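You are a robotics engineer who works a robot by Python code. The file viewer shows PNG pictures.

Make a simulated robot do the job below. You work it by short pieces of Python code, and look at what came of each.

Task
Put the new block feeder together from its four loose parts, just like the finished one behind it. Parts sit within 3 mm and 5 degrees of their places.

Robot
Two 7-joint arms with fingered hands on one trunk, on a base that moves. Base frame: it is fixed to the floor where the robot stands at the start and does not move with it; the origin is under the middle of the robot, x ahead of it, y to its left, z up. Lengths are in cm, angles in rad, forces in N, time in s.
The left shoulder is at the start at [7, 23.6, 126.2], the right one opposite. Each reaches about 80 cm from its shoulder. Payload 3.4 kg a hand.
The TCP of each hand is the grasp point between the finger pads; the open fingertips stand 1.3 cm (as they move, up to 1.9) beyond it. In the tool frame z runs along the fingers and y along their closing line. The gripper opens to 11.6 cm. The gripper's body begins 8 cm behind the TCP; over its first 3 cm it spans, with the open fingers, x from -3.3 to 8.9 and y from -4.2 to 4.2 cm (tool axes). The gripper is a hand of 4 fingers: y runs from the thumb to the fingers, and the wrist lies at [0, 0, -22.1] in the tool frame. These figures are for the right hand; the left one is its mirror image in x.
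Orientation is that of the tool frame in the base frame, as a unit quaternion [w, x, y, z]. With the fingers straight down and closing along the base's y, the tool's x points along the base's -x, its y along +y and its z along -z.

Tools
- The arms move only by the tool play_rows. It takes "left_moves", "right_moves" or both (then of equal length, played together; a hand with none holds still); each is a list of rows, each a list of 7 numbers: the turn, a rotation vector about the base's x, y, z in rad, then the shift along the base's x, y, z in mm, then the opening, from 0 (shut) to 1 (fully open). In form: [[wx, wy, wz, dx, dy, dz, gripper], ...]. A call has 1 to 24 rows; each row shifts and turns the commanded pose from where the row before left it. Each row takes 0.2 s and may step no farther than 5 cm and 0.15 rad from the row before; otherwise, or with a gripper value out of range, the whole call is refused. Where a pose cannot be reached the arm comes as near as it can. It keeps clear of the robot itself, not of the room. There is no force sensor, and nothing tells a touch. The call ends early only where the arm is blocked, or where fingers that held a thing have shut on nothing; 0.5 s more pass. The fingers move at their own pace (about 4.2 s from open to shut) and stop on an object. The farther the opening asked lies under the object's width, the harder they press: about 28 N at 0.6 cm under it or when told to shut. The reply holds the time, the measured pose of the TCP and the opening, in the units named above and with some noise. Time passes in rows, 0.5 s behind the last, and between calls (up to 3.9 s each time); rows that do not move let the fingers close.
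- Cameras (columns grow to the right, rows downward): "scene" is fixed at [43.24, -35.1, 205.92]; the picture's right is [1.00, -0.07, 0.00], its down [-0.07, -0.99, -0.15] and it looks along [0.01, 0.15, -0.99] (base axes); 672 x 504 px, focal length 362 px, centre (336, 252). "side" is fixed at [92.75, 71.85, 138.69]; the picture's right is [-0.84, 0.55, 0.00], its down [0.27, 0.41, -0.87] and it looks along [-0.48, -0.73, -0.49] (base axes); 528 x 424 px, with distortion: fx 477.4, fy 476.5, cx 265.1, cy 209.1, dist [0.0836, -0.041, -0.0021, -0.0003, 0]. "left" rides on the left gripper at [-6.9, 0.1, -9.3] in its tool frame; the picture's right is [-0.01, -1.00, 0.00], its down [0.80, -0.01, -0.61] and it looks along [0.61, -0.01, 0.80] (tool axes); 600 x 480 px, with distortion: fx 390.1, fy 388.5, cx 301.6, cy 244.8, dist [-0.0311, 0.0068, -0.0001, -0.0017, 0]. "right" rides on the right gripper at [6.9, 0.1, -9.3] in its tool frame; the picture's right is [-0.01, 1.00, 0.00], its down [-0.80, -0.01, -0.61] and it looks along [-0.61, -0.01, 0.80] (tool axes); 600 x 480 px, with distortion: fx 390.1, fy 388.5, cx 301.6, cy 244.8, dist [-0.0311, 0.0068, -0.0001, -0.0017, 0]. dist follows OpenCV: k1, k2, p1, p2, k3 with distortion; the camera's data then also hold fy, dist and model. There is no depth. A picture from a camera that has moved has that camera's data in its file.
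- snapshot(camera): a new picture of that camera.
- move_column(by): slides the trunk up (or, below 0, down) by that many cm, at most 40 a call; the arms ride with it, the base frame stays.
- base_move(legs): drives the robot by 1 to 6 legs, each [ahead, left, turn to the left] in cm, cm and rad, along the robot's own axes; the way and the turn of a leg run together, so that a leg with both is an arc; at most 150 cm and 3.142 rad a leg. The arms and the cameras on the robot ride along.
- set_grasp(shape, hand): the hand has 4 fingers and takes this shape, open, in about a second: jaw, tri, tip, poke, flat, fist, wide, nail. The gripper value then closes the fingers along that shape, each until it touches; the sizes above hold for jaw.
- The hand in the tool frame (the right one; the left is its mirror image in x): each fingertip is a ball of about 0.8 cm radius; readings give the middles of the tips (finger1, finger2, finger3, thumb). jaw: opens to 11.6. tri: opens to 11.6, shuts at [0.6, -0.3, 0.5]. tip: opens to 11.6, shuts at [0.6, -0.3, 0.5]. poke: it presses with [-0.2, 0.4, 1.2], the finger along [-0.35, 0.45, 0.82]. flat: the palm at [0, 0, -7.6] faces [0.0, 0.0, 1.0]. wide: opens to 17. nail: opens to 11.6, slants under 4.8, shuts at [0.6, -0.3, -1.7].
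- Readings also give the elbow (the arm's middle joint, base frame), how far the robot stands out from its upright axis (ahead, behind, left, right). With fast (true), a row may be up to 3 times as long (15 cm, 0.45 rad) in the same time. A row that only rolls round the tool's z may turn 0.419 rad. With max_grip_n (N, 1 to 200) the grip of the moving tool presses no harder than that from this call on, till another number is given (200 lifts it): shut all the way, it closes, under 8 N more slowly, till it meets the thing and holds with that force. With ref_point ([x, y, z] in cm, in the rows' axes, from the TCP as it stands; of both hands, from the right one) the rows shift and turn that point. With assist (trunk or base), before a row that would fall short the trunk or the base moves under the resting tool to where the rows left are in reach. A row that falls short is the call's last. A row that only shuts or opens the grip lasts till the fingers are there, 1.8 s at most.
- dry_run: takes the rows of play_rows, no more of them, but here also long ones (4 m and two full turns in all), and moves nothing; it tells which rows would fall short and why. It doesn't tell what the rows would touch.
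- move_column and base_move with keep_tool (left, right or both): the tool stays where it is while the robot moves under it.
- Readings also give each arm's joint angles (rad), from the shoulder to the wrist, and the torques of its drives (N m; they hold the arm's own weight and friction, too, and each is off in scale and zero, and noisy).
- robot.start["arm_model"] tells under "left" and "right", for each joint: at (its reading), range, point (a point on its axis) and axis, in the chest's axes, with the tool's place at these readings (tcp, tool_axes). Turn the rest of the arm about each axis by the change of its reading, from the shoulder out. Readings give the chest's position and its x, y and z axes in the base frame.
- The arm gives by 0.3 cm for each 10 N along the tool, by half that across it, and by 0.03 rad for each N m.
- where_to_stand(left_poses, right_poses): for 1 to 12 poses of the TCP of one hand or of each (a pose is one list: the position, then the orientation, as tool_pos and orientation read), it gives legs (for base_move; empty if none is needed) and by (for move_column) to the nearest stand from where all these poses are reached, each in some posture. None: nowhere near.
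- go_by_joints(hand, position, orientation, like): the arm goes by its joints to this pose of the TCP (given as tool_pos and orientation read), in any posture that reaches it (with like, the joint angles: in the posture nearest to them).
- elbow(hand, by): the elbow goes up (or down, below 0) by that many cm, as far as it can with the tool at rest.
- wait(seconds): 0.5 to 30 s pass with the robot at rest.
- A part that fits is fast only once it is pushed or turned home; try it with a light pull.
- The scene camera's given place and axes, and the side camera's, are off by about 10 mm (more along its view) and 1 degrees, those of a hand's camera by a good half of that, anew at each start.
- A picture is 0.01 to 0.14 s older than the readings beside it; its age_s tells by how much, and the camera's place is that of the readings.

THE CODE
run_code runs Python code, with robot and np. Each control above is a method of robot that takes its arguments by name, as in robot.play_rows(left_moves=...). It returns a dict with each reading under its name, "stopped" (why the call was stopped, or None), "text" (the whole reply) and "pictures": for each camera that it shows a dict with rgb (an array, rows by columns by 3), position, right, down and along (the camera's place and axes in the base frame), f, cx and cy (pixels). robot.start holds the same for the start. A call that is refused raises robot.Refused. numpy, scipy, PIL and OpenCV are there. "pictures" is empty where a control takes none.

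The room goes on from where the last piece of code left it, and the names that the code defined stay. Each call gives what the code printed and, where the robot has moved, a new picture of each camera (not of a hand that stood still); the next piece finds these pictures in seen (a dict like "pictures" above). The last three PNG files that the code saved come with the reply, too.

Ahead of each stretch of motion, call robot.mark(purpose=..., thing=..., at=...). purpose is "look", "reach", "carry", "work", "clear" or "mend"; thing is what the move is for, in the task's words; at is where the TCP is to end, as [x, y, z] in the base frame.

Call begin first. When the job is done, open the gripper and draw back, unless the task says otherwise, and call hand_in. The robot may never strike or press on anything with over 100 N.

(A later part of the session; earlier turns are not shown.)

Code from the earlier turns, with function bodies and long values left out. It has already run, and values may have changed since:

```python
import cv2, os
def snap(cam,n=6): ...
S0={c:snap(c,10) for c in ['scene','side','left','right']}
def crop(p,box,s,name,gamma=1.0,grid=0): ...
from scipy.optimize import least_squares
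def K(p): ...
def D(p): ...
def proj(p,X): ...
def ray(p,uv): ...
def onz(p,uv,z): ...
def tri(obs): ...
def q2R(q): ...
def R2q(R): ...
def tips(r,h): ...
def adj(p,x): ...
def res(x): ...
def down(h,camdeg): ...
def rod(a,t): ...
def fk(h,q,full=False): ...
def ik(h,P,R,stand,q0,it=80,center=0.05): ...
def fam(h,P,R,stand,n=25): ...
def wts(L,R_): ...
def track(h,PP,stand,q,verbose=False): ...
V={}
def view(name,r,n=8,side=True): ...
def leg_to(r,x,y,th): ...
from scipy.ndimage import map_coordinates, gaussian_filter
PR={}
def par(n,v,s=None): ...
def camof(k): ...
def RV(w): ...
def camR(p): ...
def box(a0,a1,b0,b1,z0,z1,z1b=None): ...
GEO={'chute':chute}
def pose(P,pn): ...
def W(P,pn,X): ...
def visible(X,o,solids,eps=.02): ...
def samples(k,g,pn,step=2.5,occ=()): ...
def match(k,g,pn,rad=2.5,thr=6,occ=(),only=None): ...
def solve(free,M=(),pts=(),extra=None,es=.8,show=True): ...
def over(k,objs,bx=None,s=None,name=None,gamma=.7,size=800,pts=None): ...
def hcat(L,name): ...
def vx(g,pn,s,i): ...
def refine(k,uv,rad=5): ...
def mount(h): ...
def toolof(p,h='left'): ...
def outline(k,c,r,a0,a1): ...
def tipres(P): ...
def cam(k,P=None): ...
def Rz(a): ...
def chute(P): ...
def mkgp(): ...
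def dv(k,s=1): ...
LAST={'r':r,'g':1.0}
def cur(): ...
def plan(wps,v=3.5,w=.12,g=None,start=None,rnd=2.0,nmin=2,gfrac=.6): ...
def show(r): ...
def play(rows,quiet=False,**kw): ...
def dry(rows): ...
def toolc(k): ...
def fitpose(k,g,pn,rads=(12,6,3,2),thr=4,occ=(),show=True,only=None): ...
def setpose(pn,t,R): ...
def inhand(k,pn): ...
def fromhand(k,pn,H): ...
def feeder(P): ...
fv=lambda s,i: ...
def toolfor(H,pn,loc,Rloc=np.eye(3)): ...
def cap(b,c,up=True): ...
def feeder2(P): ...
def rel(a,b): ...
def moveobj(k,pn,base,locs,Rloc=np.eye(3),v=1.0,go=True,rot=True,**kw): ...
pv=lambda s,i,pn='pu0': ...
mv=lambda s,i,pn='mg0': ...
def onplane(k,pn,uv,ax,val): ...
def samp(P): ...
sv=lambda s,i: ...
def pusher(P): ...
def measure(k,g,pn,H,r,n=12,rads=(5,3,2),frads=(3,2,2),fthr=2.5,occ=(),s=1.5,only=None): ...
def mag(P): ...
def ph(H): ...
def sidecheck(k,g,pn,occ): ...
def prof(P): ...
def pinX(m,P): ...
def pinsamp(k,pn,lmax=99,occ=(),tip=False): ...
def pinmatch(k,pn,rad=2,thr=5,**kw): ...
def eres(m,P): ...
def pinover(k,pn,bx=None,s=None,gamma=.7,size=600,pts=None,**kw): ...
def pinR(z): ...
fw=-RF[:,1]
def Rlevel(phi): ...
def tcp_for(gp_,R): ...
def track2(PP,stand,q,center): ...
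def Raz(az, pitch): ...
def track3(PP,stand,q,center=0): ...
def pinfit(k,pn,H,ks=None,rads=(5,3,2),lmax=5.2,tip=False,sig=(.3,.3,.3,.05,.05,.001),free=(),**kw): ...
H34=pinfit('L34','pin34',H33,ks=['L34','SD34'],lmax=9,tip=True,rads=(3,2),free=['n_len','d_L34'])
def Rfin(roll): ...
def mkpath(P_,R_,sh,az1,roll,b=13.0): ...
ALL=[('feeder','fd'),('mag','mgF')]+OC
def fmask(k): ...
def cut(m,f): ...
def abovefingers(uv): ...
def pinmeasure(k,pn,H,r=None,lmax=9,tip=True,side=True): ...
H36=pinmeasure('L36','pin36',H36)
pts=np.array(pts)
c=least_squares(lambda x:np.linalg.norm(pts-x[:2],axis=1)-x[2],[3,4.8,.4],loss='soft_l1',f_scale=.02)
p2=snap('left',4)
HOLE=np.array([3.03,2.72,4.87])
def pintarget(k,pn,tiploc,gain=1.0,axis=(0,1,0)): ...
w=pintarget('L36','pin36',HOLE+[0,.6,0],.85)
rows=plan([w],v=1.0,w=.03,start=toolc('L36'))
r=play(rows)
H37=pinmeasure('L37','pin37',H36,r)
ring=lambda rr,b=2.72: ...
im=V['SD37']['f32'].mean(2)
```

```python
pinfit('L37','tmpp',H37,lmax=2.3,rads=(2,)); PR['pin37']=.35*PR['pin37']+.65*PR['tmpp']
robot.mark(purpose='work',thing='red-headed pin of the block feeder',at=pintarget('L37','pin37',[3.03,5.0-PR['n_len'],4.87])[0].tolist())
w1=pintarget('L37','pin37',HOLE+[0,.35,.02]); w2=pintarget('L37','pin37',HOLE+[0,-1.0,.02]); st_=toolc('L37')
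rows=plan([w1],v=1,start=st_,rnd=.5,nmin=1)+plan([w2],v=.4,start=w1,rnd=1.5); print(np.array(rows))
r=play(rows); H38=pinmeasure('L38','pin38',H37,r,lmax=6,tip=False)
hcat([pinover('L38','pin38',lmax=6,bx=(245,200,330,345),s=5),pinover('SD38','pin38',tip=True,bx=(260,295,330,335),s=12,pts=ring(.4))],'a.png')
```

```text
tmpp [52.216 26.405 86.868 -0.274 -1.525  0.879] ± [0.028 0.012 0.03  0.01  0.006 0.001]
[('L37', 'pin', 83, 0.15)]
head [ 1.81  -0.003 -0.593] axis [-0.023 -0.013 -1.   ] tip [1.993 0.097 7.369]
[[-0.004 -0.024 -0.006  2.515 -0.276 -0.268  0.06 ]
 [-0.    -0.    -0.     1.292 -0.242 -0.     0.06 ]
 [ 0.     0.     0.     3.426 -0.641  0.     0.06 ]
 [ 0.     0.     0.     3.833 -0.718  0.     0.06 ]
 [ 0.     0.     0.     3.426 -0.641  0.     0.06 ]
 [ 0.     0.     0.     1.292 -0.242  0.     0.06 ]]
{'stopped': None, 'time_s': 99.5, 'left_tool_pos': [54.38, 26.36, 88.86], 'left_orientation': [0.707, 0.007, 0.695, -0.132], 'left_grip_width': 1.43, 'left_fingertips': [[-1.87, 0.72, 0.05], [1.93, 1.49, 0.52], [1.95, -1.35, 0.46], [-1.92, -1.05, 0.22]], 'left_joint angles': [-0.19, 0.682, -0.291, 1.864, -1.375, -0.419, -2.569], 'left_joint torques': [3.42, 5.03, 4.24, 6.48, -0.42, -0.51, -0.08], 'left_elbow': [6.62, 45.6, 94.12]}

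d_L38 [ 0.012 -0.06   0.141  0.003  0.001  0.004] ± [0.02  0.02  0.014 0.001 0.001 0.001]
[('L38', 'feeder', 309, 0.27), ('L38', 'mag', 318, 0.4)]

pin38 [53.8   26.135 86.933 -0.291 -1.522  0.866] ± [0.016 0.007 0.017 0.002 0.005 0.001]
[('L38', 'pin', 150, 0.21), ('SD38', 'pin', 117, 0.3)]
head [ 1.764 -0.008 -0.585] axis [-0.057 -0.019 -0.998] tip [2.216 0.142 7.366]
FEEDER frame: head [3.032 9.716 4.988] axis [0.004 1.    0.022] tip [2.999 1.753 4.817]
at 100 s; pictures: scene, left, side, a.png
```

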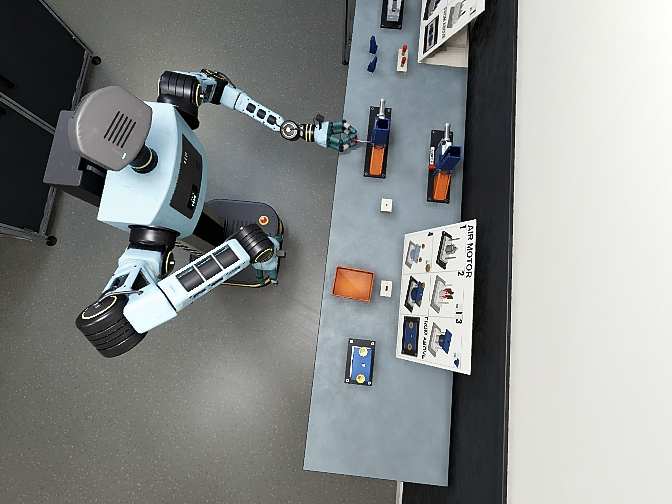

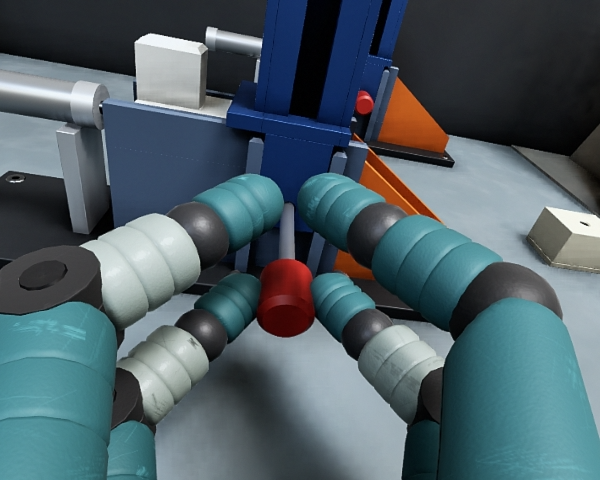

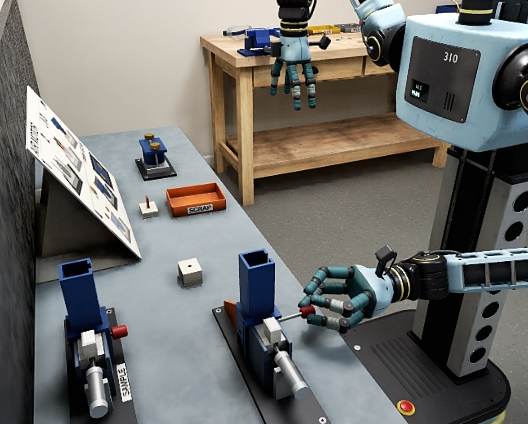

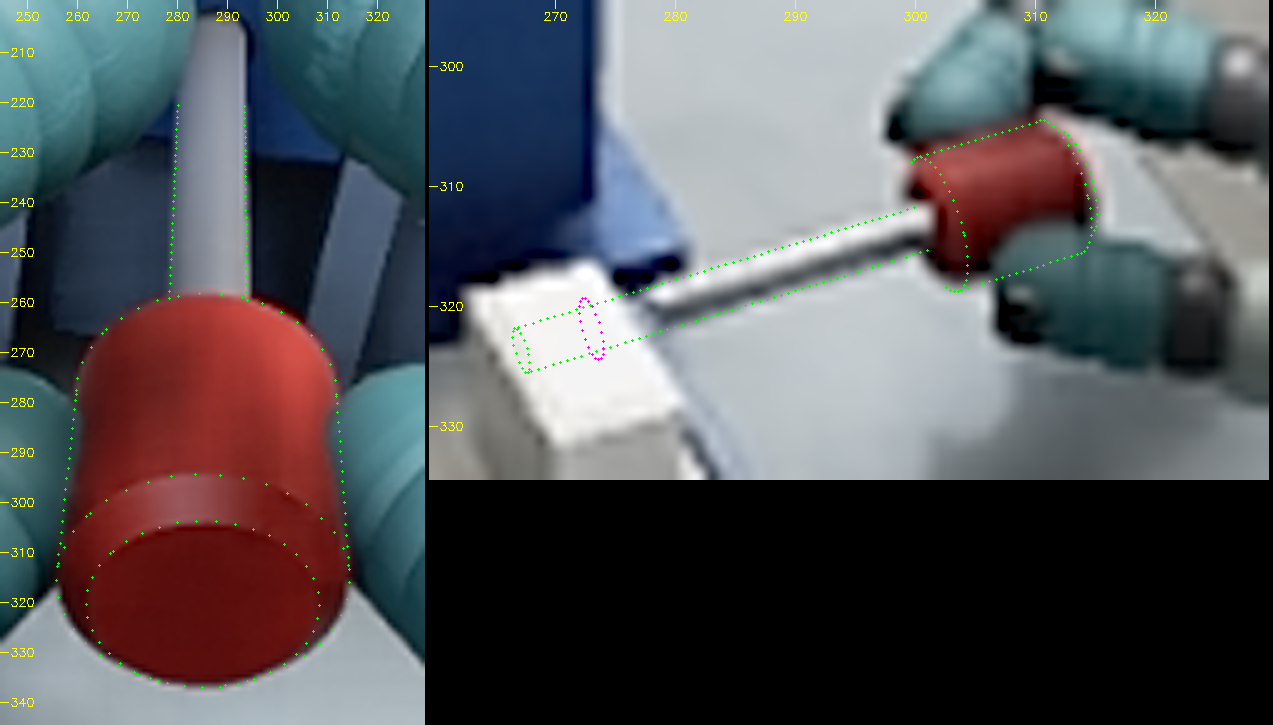

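```python
def headmove(k,pn,locs,v):
    st_=toolc(k); t,R=pose(PR,pn); return play(plan([(st_[0]+W(PR,'fd',l)-t,st_[1]) for l in locs],v=v,start=st_))
r=headmove('L38','pin38',[[3.02,9.0,4.88],[3.02,5.5,4.87]],.55)
H39=pinmeasure('L39','pin39',H38,r,lmax=2.4,tip=False,side=False)
hcat([pinover('L39','pin39',lmax=3,bx=(245,200,330,345),s=5),over('L39',ALL,bx=(130,0,450,300),s=2)],'a.png')
```

```text
{'stopped': None, 'time_s': 102.4, 'left_tool_pos': [58.39, 25.66, 88.61], 'left_orientation': [0.707, 0.007, 0.695, -0.133], 'left_grip_width': 1.37, 'left_fingertips': [[-1.9, 0.39, -0.05], [1.91, 1.39, 0.38], [1.95, -1.35, 0.46], [-1.9, -0.71, 0.06]], 'left_joint angles': [-0.024, 0.627, -0.34, 1.717, -1.36, -0.367, -2.587], 'left_joint torques': [4.87, 5.06, 4.35, 6.38, -0.35, -0.39, -0.08], 'left_elbow': [9.97, 43.86, 93.35]}

d_L39 [-0.009 -0.021  0.144  0.    -0.003  0.01 ] ± [0.025 0.018 0.028 0.001 0.002 0.001]
[('L39', 'feeder', 124, 0.32), ('L39', 'mag', 108, 0.39)]

pin39 [57.964 25.201 86.767 -0.298 -1.535  0.859] ± [0.028 0.011 0.028 0.009 0.006 0.001]
[('L39', 'pin', 87, 0.17)]
head [ 1.777  0.002 -0.605] axis [-0.039 -0.015 -0.999] tip [2.091 0.125 7.353]
FEEDER frame: head [2.88  5.451 4.823] axis [0.007 1.    0.007] tip [ 2.825 -2.513  4.763]
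at 103 s; pictures: scene, left, side, a.png
```

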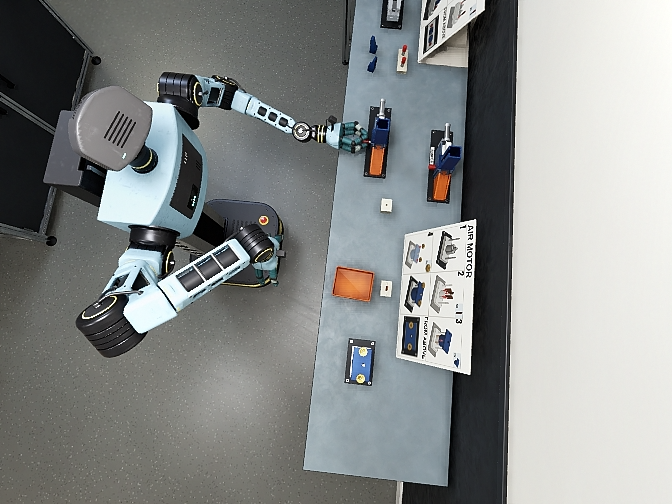

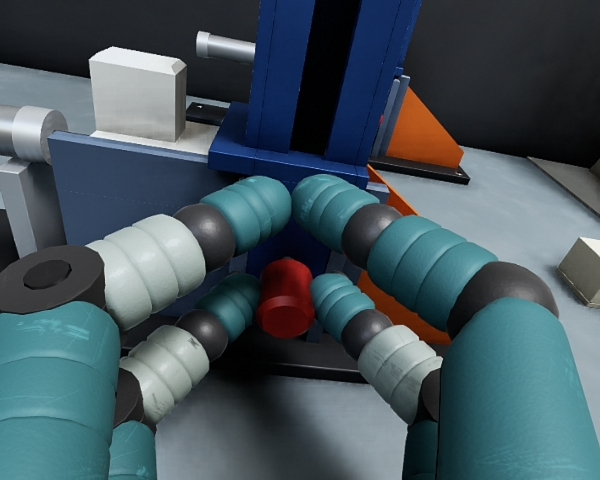

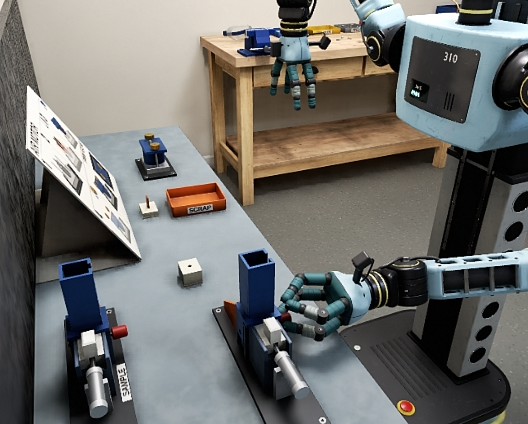

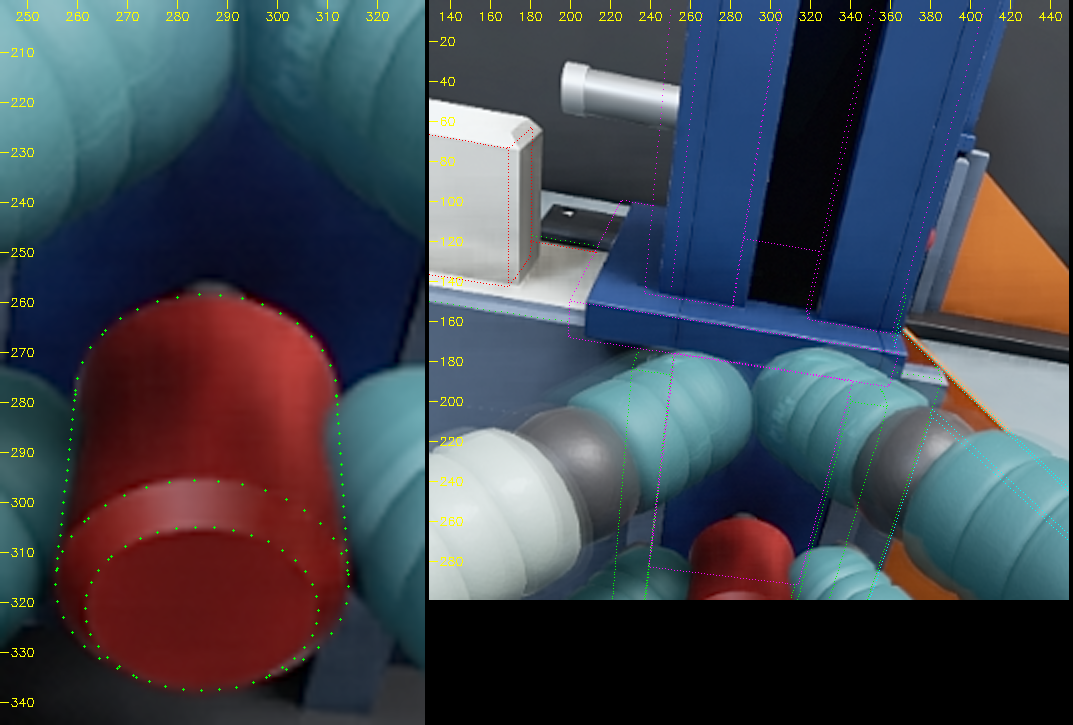

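```python
def pinmeasure(k,pn,H,r=None,lmax=9,tip=True,side=True,rads=(8,5,3,2)):
    ks='SD'+k[1:]
    if r is not None: view(k,r,6)
    V[ks]=V[k]['side']; dv(k,2); PR['d_'+k]=np.zeros(6)
    for rad in rads:
        M=[cut(match(k,g,p,rad=rad,thr=8 if rad>3 else 4,occ=[o for o in ALL if o!=(g,p)]),abovefingers) for g,p in [ALL[0],ALL[1],ALL[3]]]; solve(['d_'+k],M,es=max(.8,rad),show=rad==2)
    H=pinfit(k,pn,H,ks=[k,ks] if side else [k],lmax=lmax,tip=tip,rads=(4,3,2),occ=ALL[:2])
    tF,RF=pose(PR,'fd'); t,R=pose(PR,pn); print('FEEDER frame: head',RF.T@(t-tF),'axis',RF.T@R[:,2],'tip',RF.T@(t-R[:,2]*PR['n_len']-tF))
    return H
H39=pinmeasure('L39','pin39',H38,lmax=2.4,tip=False,side=False)
b39=rel('fd','pin39')[0][1]
if 5.3<b39<5.8:
    P_,R_=cur(); r=play(plan([(P_+fw*(b39-4.72),R_)],v=.25,start=(P_,R_)))
    H40=pinmeasure('L40','pin40',H39,r,lmax=2.3,tip=False,side=False)
    hcat([pinover('L40','pin40',lmax=2.3,bx=(245,200,330,345),s=4),over('L40',ALL,bx=(130,0,450,300),s=2),crop(V['SD40'],(225,290,305,350),9,None,.6,10)],'a.png')
```

```text
d_L39 [-0.21  -0.075  0.089 -0.002 -0.001  0.005] ± [0.02  0.021 0.019 0.002 0.002 0.001]
[('L39', 'feeder', 159, 0.68), ('L39', 'mag', 454, 0.45), ('L39', 'pusher', 231, 0.35)]

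pin39 [57.972 25.38  86.795 -0.297 -1.533  0.864] ± [0.028 0.011 0.028 0.009 0.006 0.001]
[('L39', 'pin', 87, 0.17)]
head [ 1.778 -0.    -0.606] axis [-0.039 -0.015 -0.999] tip [2.092 0.123 7.352]
FEEDER frame: head [3.058 5.476 4.85 ] axis [0.006 1.    0.009] tip [ 3.008 -2.489  4.776]
{'stopped': None, 'time_s': 104.9, 'left_tool_pos': [59.14, 25.46, 88.65], 'left_orientation': [0.706, 0.006, 0.695, -0.134], 'left_grip_width': 1.25, 'left_fingertips': [[-1.81, 0.29, 0.05], [1.88, 1.28, 0.53], [1.95, -1.35, 0.46], [-1.88, -0.74, 0.08]], 'left_joint angles': [0.003, 0.618, -0.347, 1.691, -1.356, -0.356, -2.59], 'left_joint torques': [5.89, 4.9, 4.41, 6.02, -0.44, -0.49, -0.12], 'left_elbow': [10.77, 43.72, 93.32]}

d_L40 [ 0.035 -0.005  0.04  -0.002  0.002  0.005] ± [0.02  0.02  0.018 0.002 0.002 0.001]
[('L40', 'feeder', 151, 0.68), ('L40', 'mag', 419, 0.46), ('L40', 'pusher', 242, 0.34)]

pin40 [58.608 25.27  86.757 -0.299 -1.54   0.862] ± [0.028 0.011 0.029 0.011 0.006 0.001]
[('L40', 'pin', 85, 0.14)]
head [ 1.815 -0.026 -0.627] axis [-0.032 -0.015 -0.999] tip [2.069 0.096 7.333]
FEEDER frame: head [3.067 4.83  4.812] axis [0.007 1.    0.003] tip [ 3.014 -3.134  4.791]
at 105 s; pictures: scene, left, side, a.png
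```

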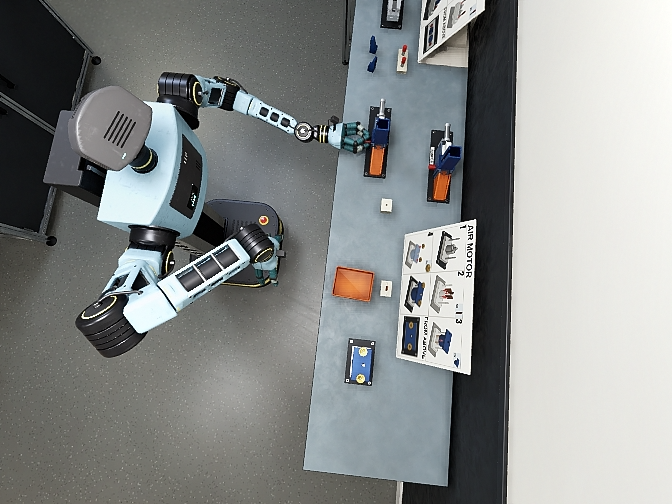

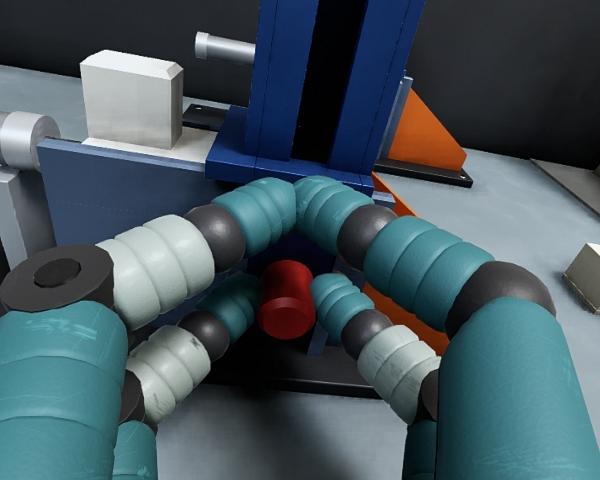

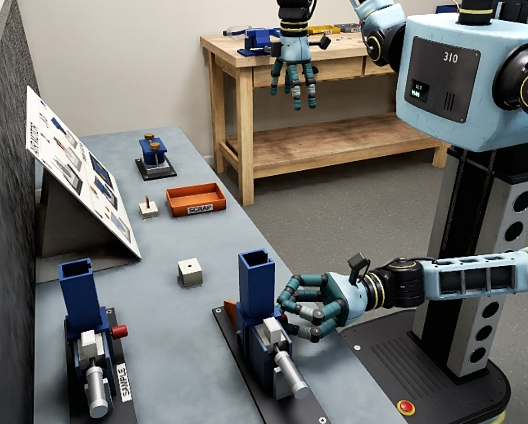

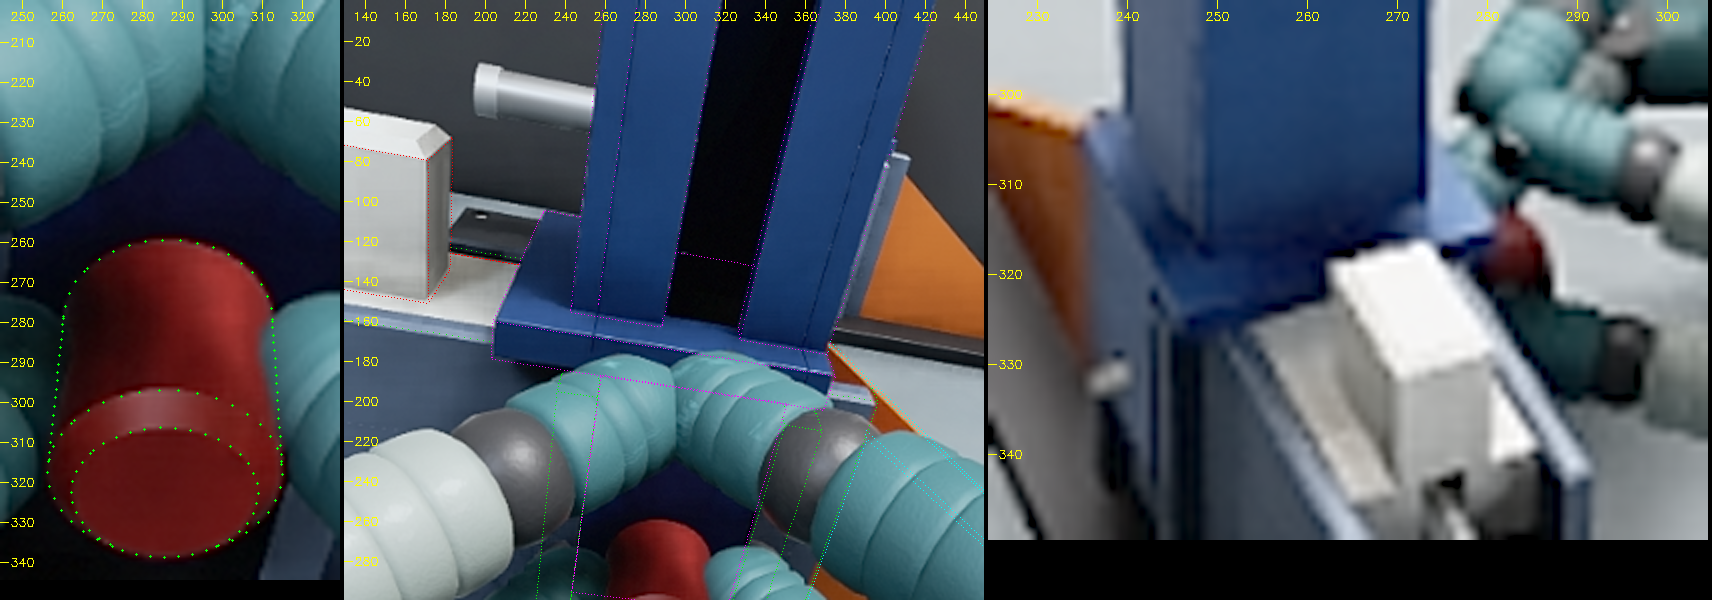

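```python
def samp(P):
    pu=pusher(P)+[P['s_pa'],0,6.21]; mg=mag(P)+[3.0,0,3.62]
    return np.concatenate([GEO['feeder'](P),pu,mg,chute(P)+[-.05,0,.85]])
GEO['samp']=samp
for it in range(2):
    M=[match('SD0','samp','sm',rad=1.5),match('L14','samp','sm',rad=2,only=[0])]+[match(k,'samp','sm',rad=2,occ=ALL) for k in['L36','L37']]; solve(['sm','s_pa'],M,show=it==1)
for it in range(2):
    M=[pinmatch(k,'pinS',rad=2,lmax=2.2) for k in['SD0','L18','L19','L36','L37']]; solve(['pinS'],M,show=it==1)
print(rel('sm','pinS')[0])
im=V['SD0']['f32']; bs=np.arange(2.3,5.7,.1); uv=proj(cam('SD0'),W(PR,'sm',[[3,b,4.85] for b in bs]))
red=map_coordinates(im[...,0]-im[...,1],[uv[:,1],uv[:,0]],order=1); g=map_coordinates(im[...,1],[uv[:,1],uv[:,0]],order=1)
print([(round(b,1),int(x),int(y)) for b,x,y in zip(bs.tolist(),red,g)])
print(pose(PR,'sm')[1].T@(cam('SD0')['position']-pose(PR,'sm')[0]))
hcat([pinover('SD0','pinS',lmax=2.6,size=600),over('SD0',[('samp','sm')],bx=(55,300,135,400),s=8)],'a.png')
```

```text
s_pa=9.887±0.033
sm [84.573 10.173  1.386] ± [0.005 0.007 0.001]
[('SD0', 'samp', 340, 0.31), ('L14', 'samp', 91, 0.52), ('L36', 'samp', 217, 0.62), ('L37', 'samp', 249, 0.64)]

pinS [80.099 14.071 86.814 -0.291 -1.544 -0.   ] ± [0.01  0.01  0.009 0.003 0.003 0.001]
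[('SD0', 'pin', 104, 0.46), ('L18', 'pin', 41, 0.14), ('L19', 'pin', 40, 0.19), ('L36', 'pin', 134, 0.25), ('L37', 'pin', 135, 1.11)]
[3.01  5.115 4.869]
[(2.3, -5, 10), (2.4, -4, 10), (2.5, -4, 10), (2.6, -2, 12), (2.7, 0, 15), (2.8, 4, 3), (2.9, 10, 0), (3.0, 20, 1), (3.1, 45, 10), (3.2, 62, 20), (3.3, 74, 23), (3.4, 80, 19), (3.5, 82, 18), (3.6, 83, 19), (3.7, 85, 21), (3.8, 86, 22), (3.9, 87, 22), (4.0, 89, 22), (4.1, 89, 23), (4.2, 90, 24), (4.3, 91, 25), (4.4, 93, 26), (4.5, 94, 26), (4.6, 96, 26), (4.7, 98, 26), (4.8, 100, 27), (4.9, 96, 29), (5.0, 83, 31), (5.1, 55, 97), (5.2, 27, 145), (5.3, 3, 159), (5.4, -5, 158), (5.5, -9, 159), (5.6, -10, 160)]
[61.754  3.32  56.244]
at 105 s; pictures: a.png
```

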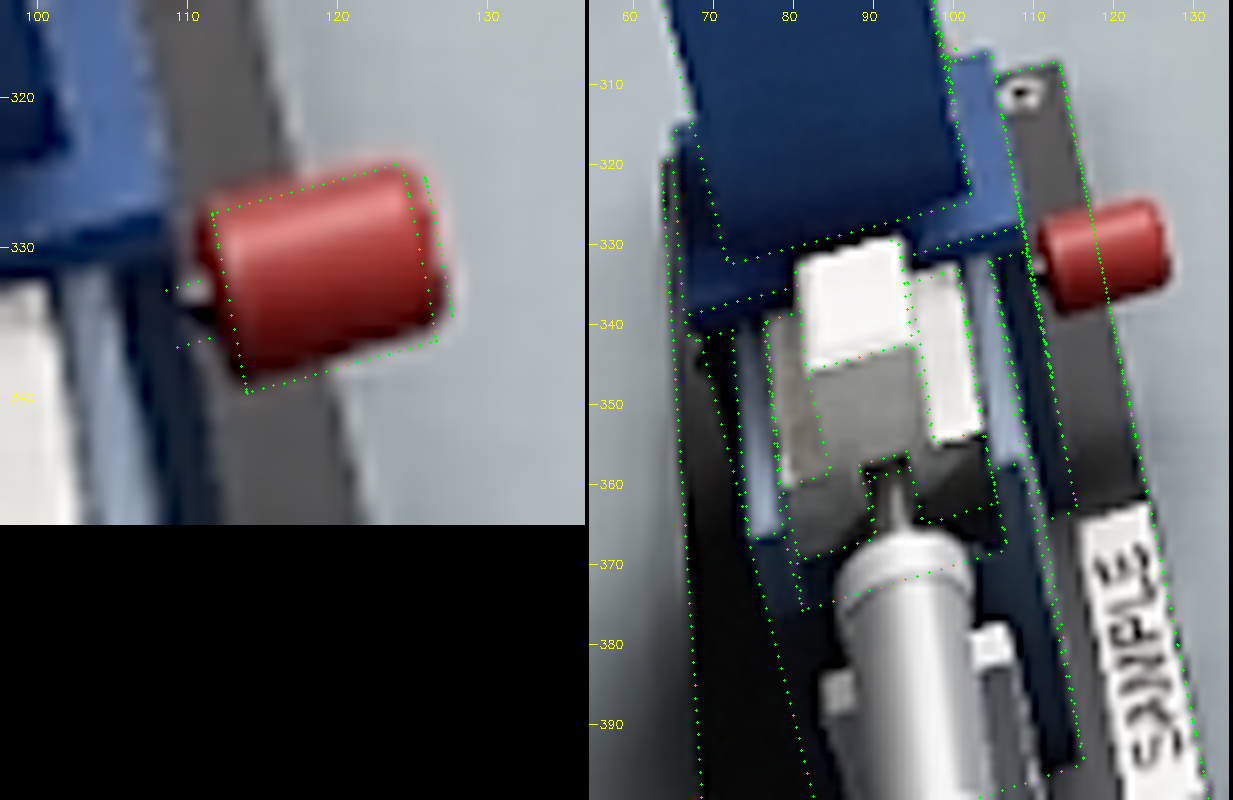

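```python
P_,R_=cur(); robot.mark(purpose='work',thing='red-headed pin of the block feeder',at=(P_-fw*.32).tolist())
r=play(plan([(P_-fw*.32,R_)],v=.25,start=(P_,R_),rnd=1))
H41=pinmeasure('L41','pin41',H40,r,lmax=2.3,tip=False,side=False)
```

```text
{'stopped': None, 'time_s': 106.1, 'left_tool_pos': [58.97, 25.57, 88.56], 'left_orientation': [0.706, 0.007, 0.695, -0.133], 'left_grip_width': 1.4, 'left_fingertips': [[-1.91, 0.92, 0.16], [1.86, 1.47, 0.52], [1.95, -1.35, 0.46], [-1.92, -1.22, 0.32]], 'left_joint angles': [-0.007, 0.621, -0.344, 1.7, -1.36, -0.36, -2.585], 'left_joint torques': [5.27, 4.81, 4.61, 5.83, -0.46, -0.42, -0.03], 'left_elbow': [10.57, 43.54, 93.44]}

d_L41 [-0.111 -0.086  0.101 -0.002  0.001  0.005] ± [0.02  0.02  0.019 0.002 0.002 0.001]
[('L41', 'feeder', 152, 0.69), ('L41', 'mag', 441, 0.51), ('L41', 'pusher', 237, 0.35)]

pin41 [58.413 25.311 86.726 -0.302 -1.542  0.862] ± [0.027 0.01  0.028 0.01  0.006 0.001]
[('L41', 'pin', 86, 0.14)]
head [ 1.794 -0.012 -0.612] axis [-0.03  -0.013 -0.999] tip [2.034 0.09  7.348]
FEEDER frame: head [3.071 5.03  4.781] axis [ 0.008  1.    -0.001] tip [ 3.006 -2.934  4.787]
at 106 s; pictures: scene, side
```

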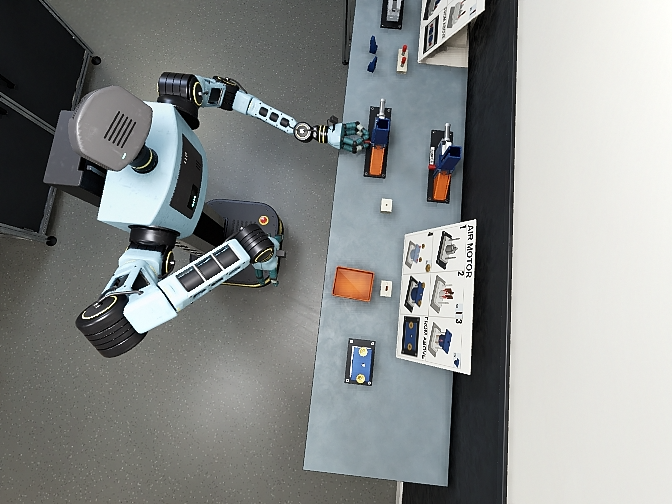

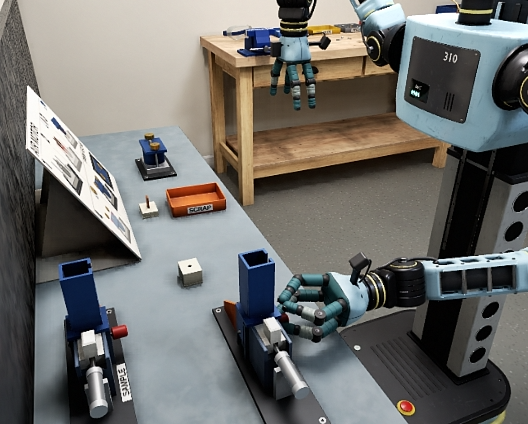

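```python
P_,R_=cur(); end=P_-fw*13+[0,0,3]
robot.mark(purpose='clear',thing='red-headed pin of the block feeder',at=end.tolist())
LAST['g']=.36; rows=plan([(P_-fw*3.5,R_,1.6),(end,R_)],v=2.5,g=.7,gfrac=1,start=(P_,R_)); txt=robot.dry_run(left_moves=rows)['text']; print(txt)
r=play([[0,0,0,0,0,0,.36]])
if 'every row' in txt and r['left_grip_width']>3:
    r=play(rows); view('L42',r,10); V['SD42']=V['L42']['side']; V['SC42']=snap('scene',8)
```

```text
every row is in reach
left fingertips at the last pose, as now bent (base frame): [[46.2, 28.6, 93.4], [46.9, 28.8, 89.5], [46.4, 26.1, 90.0], [46.2, 27.4, 93.6]]
{'stopped': None, 'time_s': 107.5, 'left_tool_pos': [58.97, 25.57, 88.57], 'left_orientation': [0.707, 0.007, 0.695, -0.133], 'left_grip_width': 4.35, 'left_fingertips': [[-1.9, 2.99, 0.36], [1.9, 2.98, 0.34], [1.94, -2.9, 0.55], [-1.94, -2.86, 0.33]], 'left_joint angles': [-0.007, 0.621, -0.344, 1.7, -1.36, -0.36, -2.585], 'left_joint torques': [5.03, 4.48, 4.29, 5.99, -0.42, -0.41, -0.07], 'left_elbow': [10.57, 43.54, 93.44]}
{'stopped': None, 'time_s': 109.8, 'left_tool_pos': [46.09, 27.91, 91.72], 'left_orientation': [0.706, 0.007, 0.695, -0.135], 'left_grip_width': 7.97, 'left_fingertips': [[-1.9, 4.81, 0.48], [1.88, 4.77, 0.44], [1.84, -4.86, 0.54], [-1.88, -4.79, 0.48]], 'left_joint angles': [-0.583, 0.805, -0.12, 2.19, -1.367, -0.531, -2.566], 'left_joint torques': [1.49, 4.14, 3.91, 6.21, -0.65, -0.46, -0.1], 'left_elbow': [0.6, 49.69, 98.66]}
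at 110 s; pictures: scene, left, side
```

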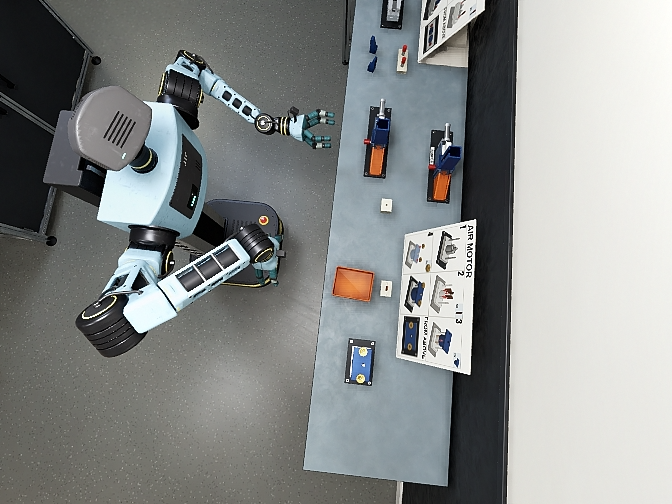

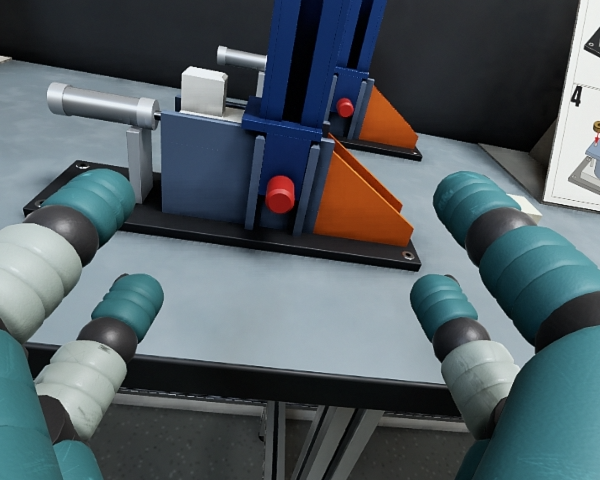

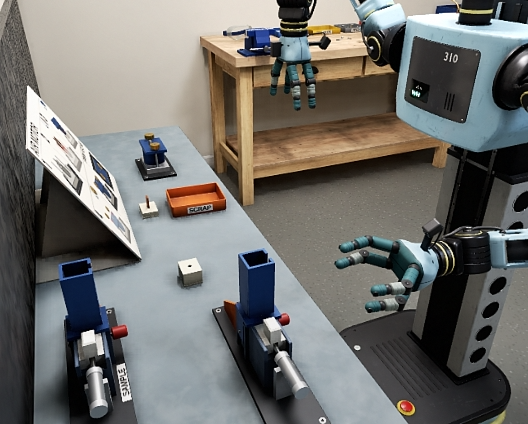

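```python
dv('L42',2)
for rad in(5,3,2): solve(['d_L42'],[match('L42','feeder','fd',rad=rad,thr=5,occ=ALL[1:])],es=max(.8,rad/2),show=rad==2)
for g,p in ALL[1:]:
    par('fin',PR[p].copy(),[.3,.3,.3,.03,.03,.03]); fitpose(['L42','SD42'],g,'fin',rads=(2,1.5),thr=5,occ=[o for o in ALL if o!=(g,p)],show=False); t,w=rel('fd','fin'); print(g,t,np.degrees(w))
par('pinF',PR['pin41'].copy(),[.3,.3,.3,.02,.02,.001])
for rad in(3,2): solve(['pinF'],[pinmatch(k,'pinF',rad=rad,lmax=2.2,occ=ALL) for k in['L42','SD42']],show=False)
print('pin',rel('fd','pinF')[0],'sample pin',rel('sm','pinS')[0])
hcat([crop(V['L42'],(140,30,440,280),3,None,.7),crop(V['SD42'],(50,240,320,424),4,None,.7)],'a.png')
hcat([crop(S0['scene'],(300,0,490,480),2,None),crop(V['SC42'],(300,0,490,480),2,None)],'b.png')
```

```text
d_L42 [-0.079 -0.081  0.006 -0.     0.004 -0.   ] ± [0.039 0.039 0.022 0.001 0.001 0.001]
[('L42', 'feeder', 633, 0.31)]
mag [ 2.982 -0.084  3.643] [-0.264  0.275 -0.186]
chute [-0.001 -0.002  0.905] [ 0.206 -0.079  0.406]
pusher [10.034 -0.029  6.231] [-0.434  0.134 -0.194]
pin [3.017 5.208 4.833] sample pin [3.01  5.115 4.869]
at 110 s; pictures: a.png, b.png
```

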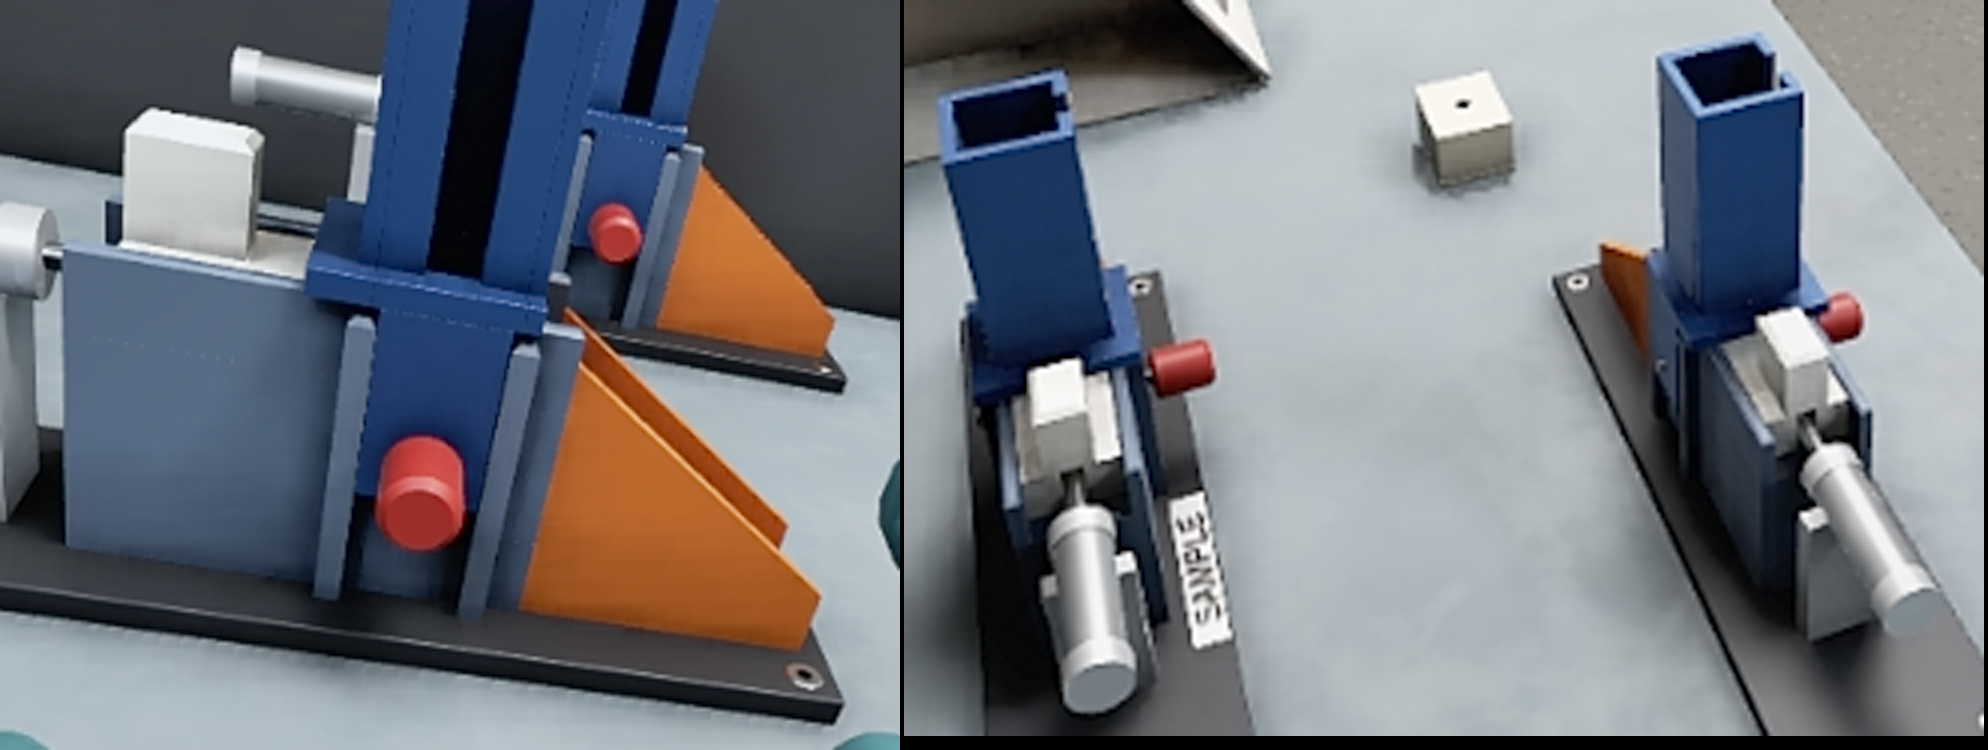

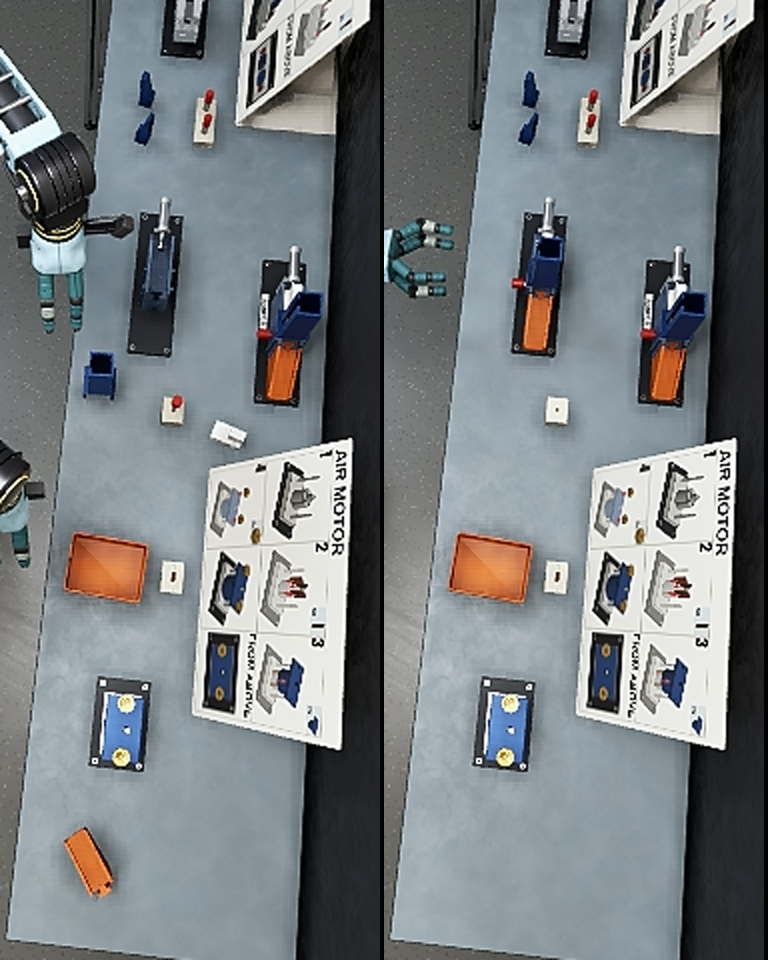

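Request:
hand_in()

```text
Handed in.
```

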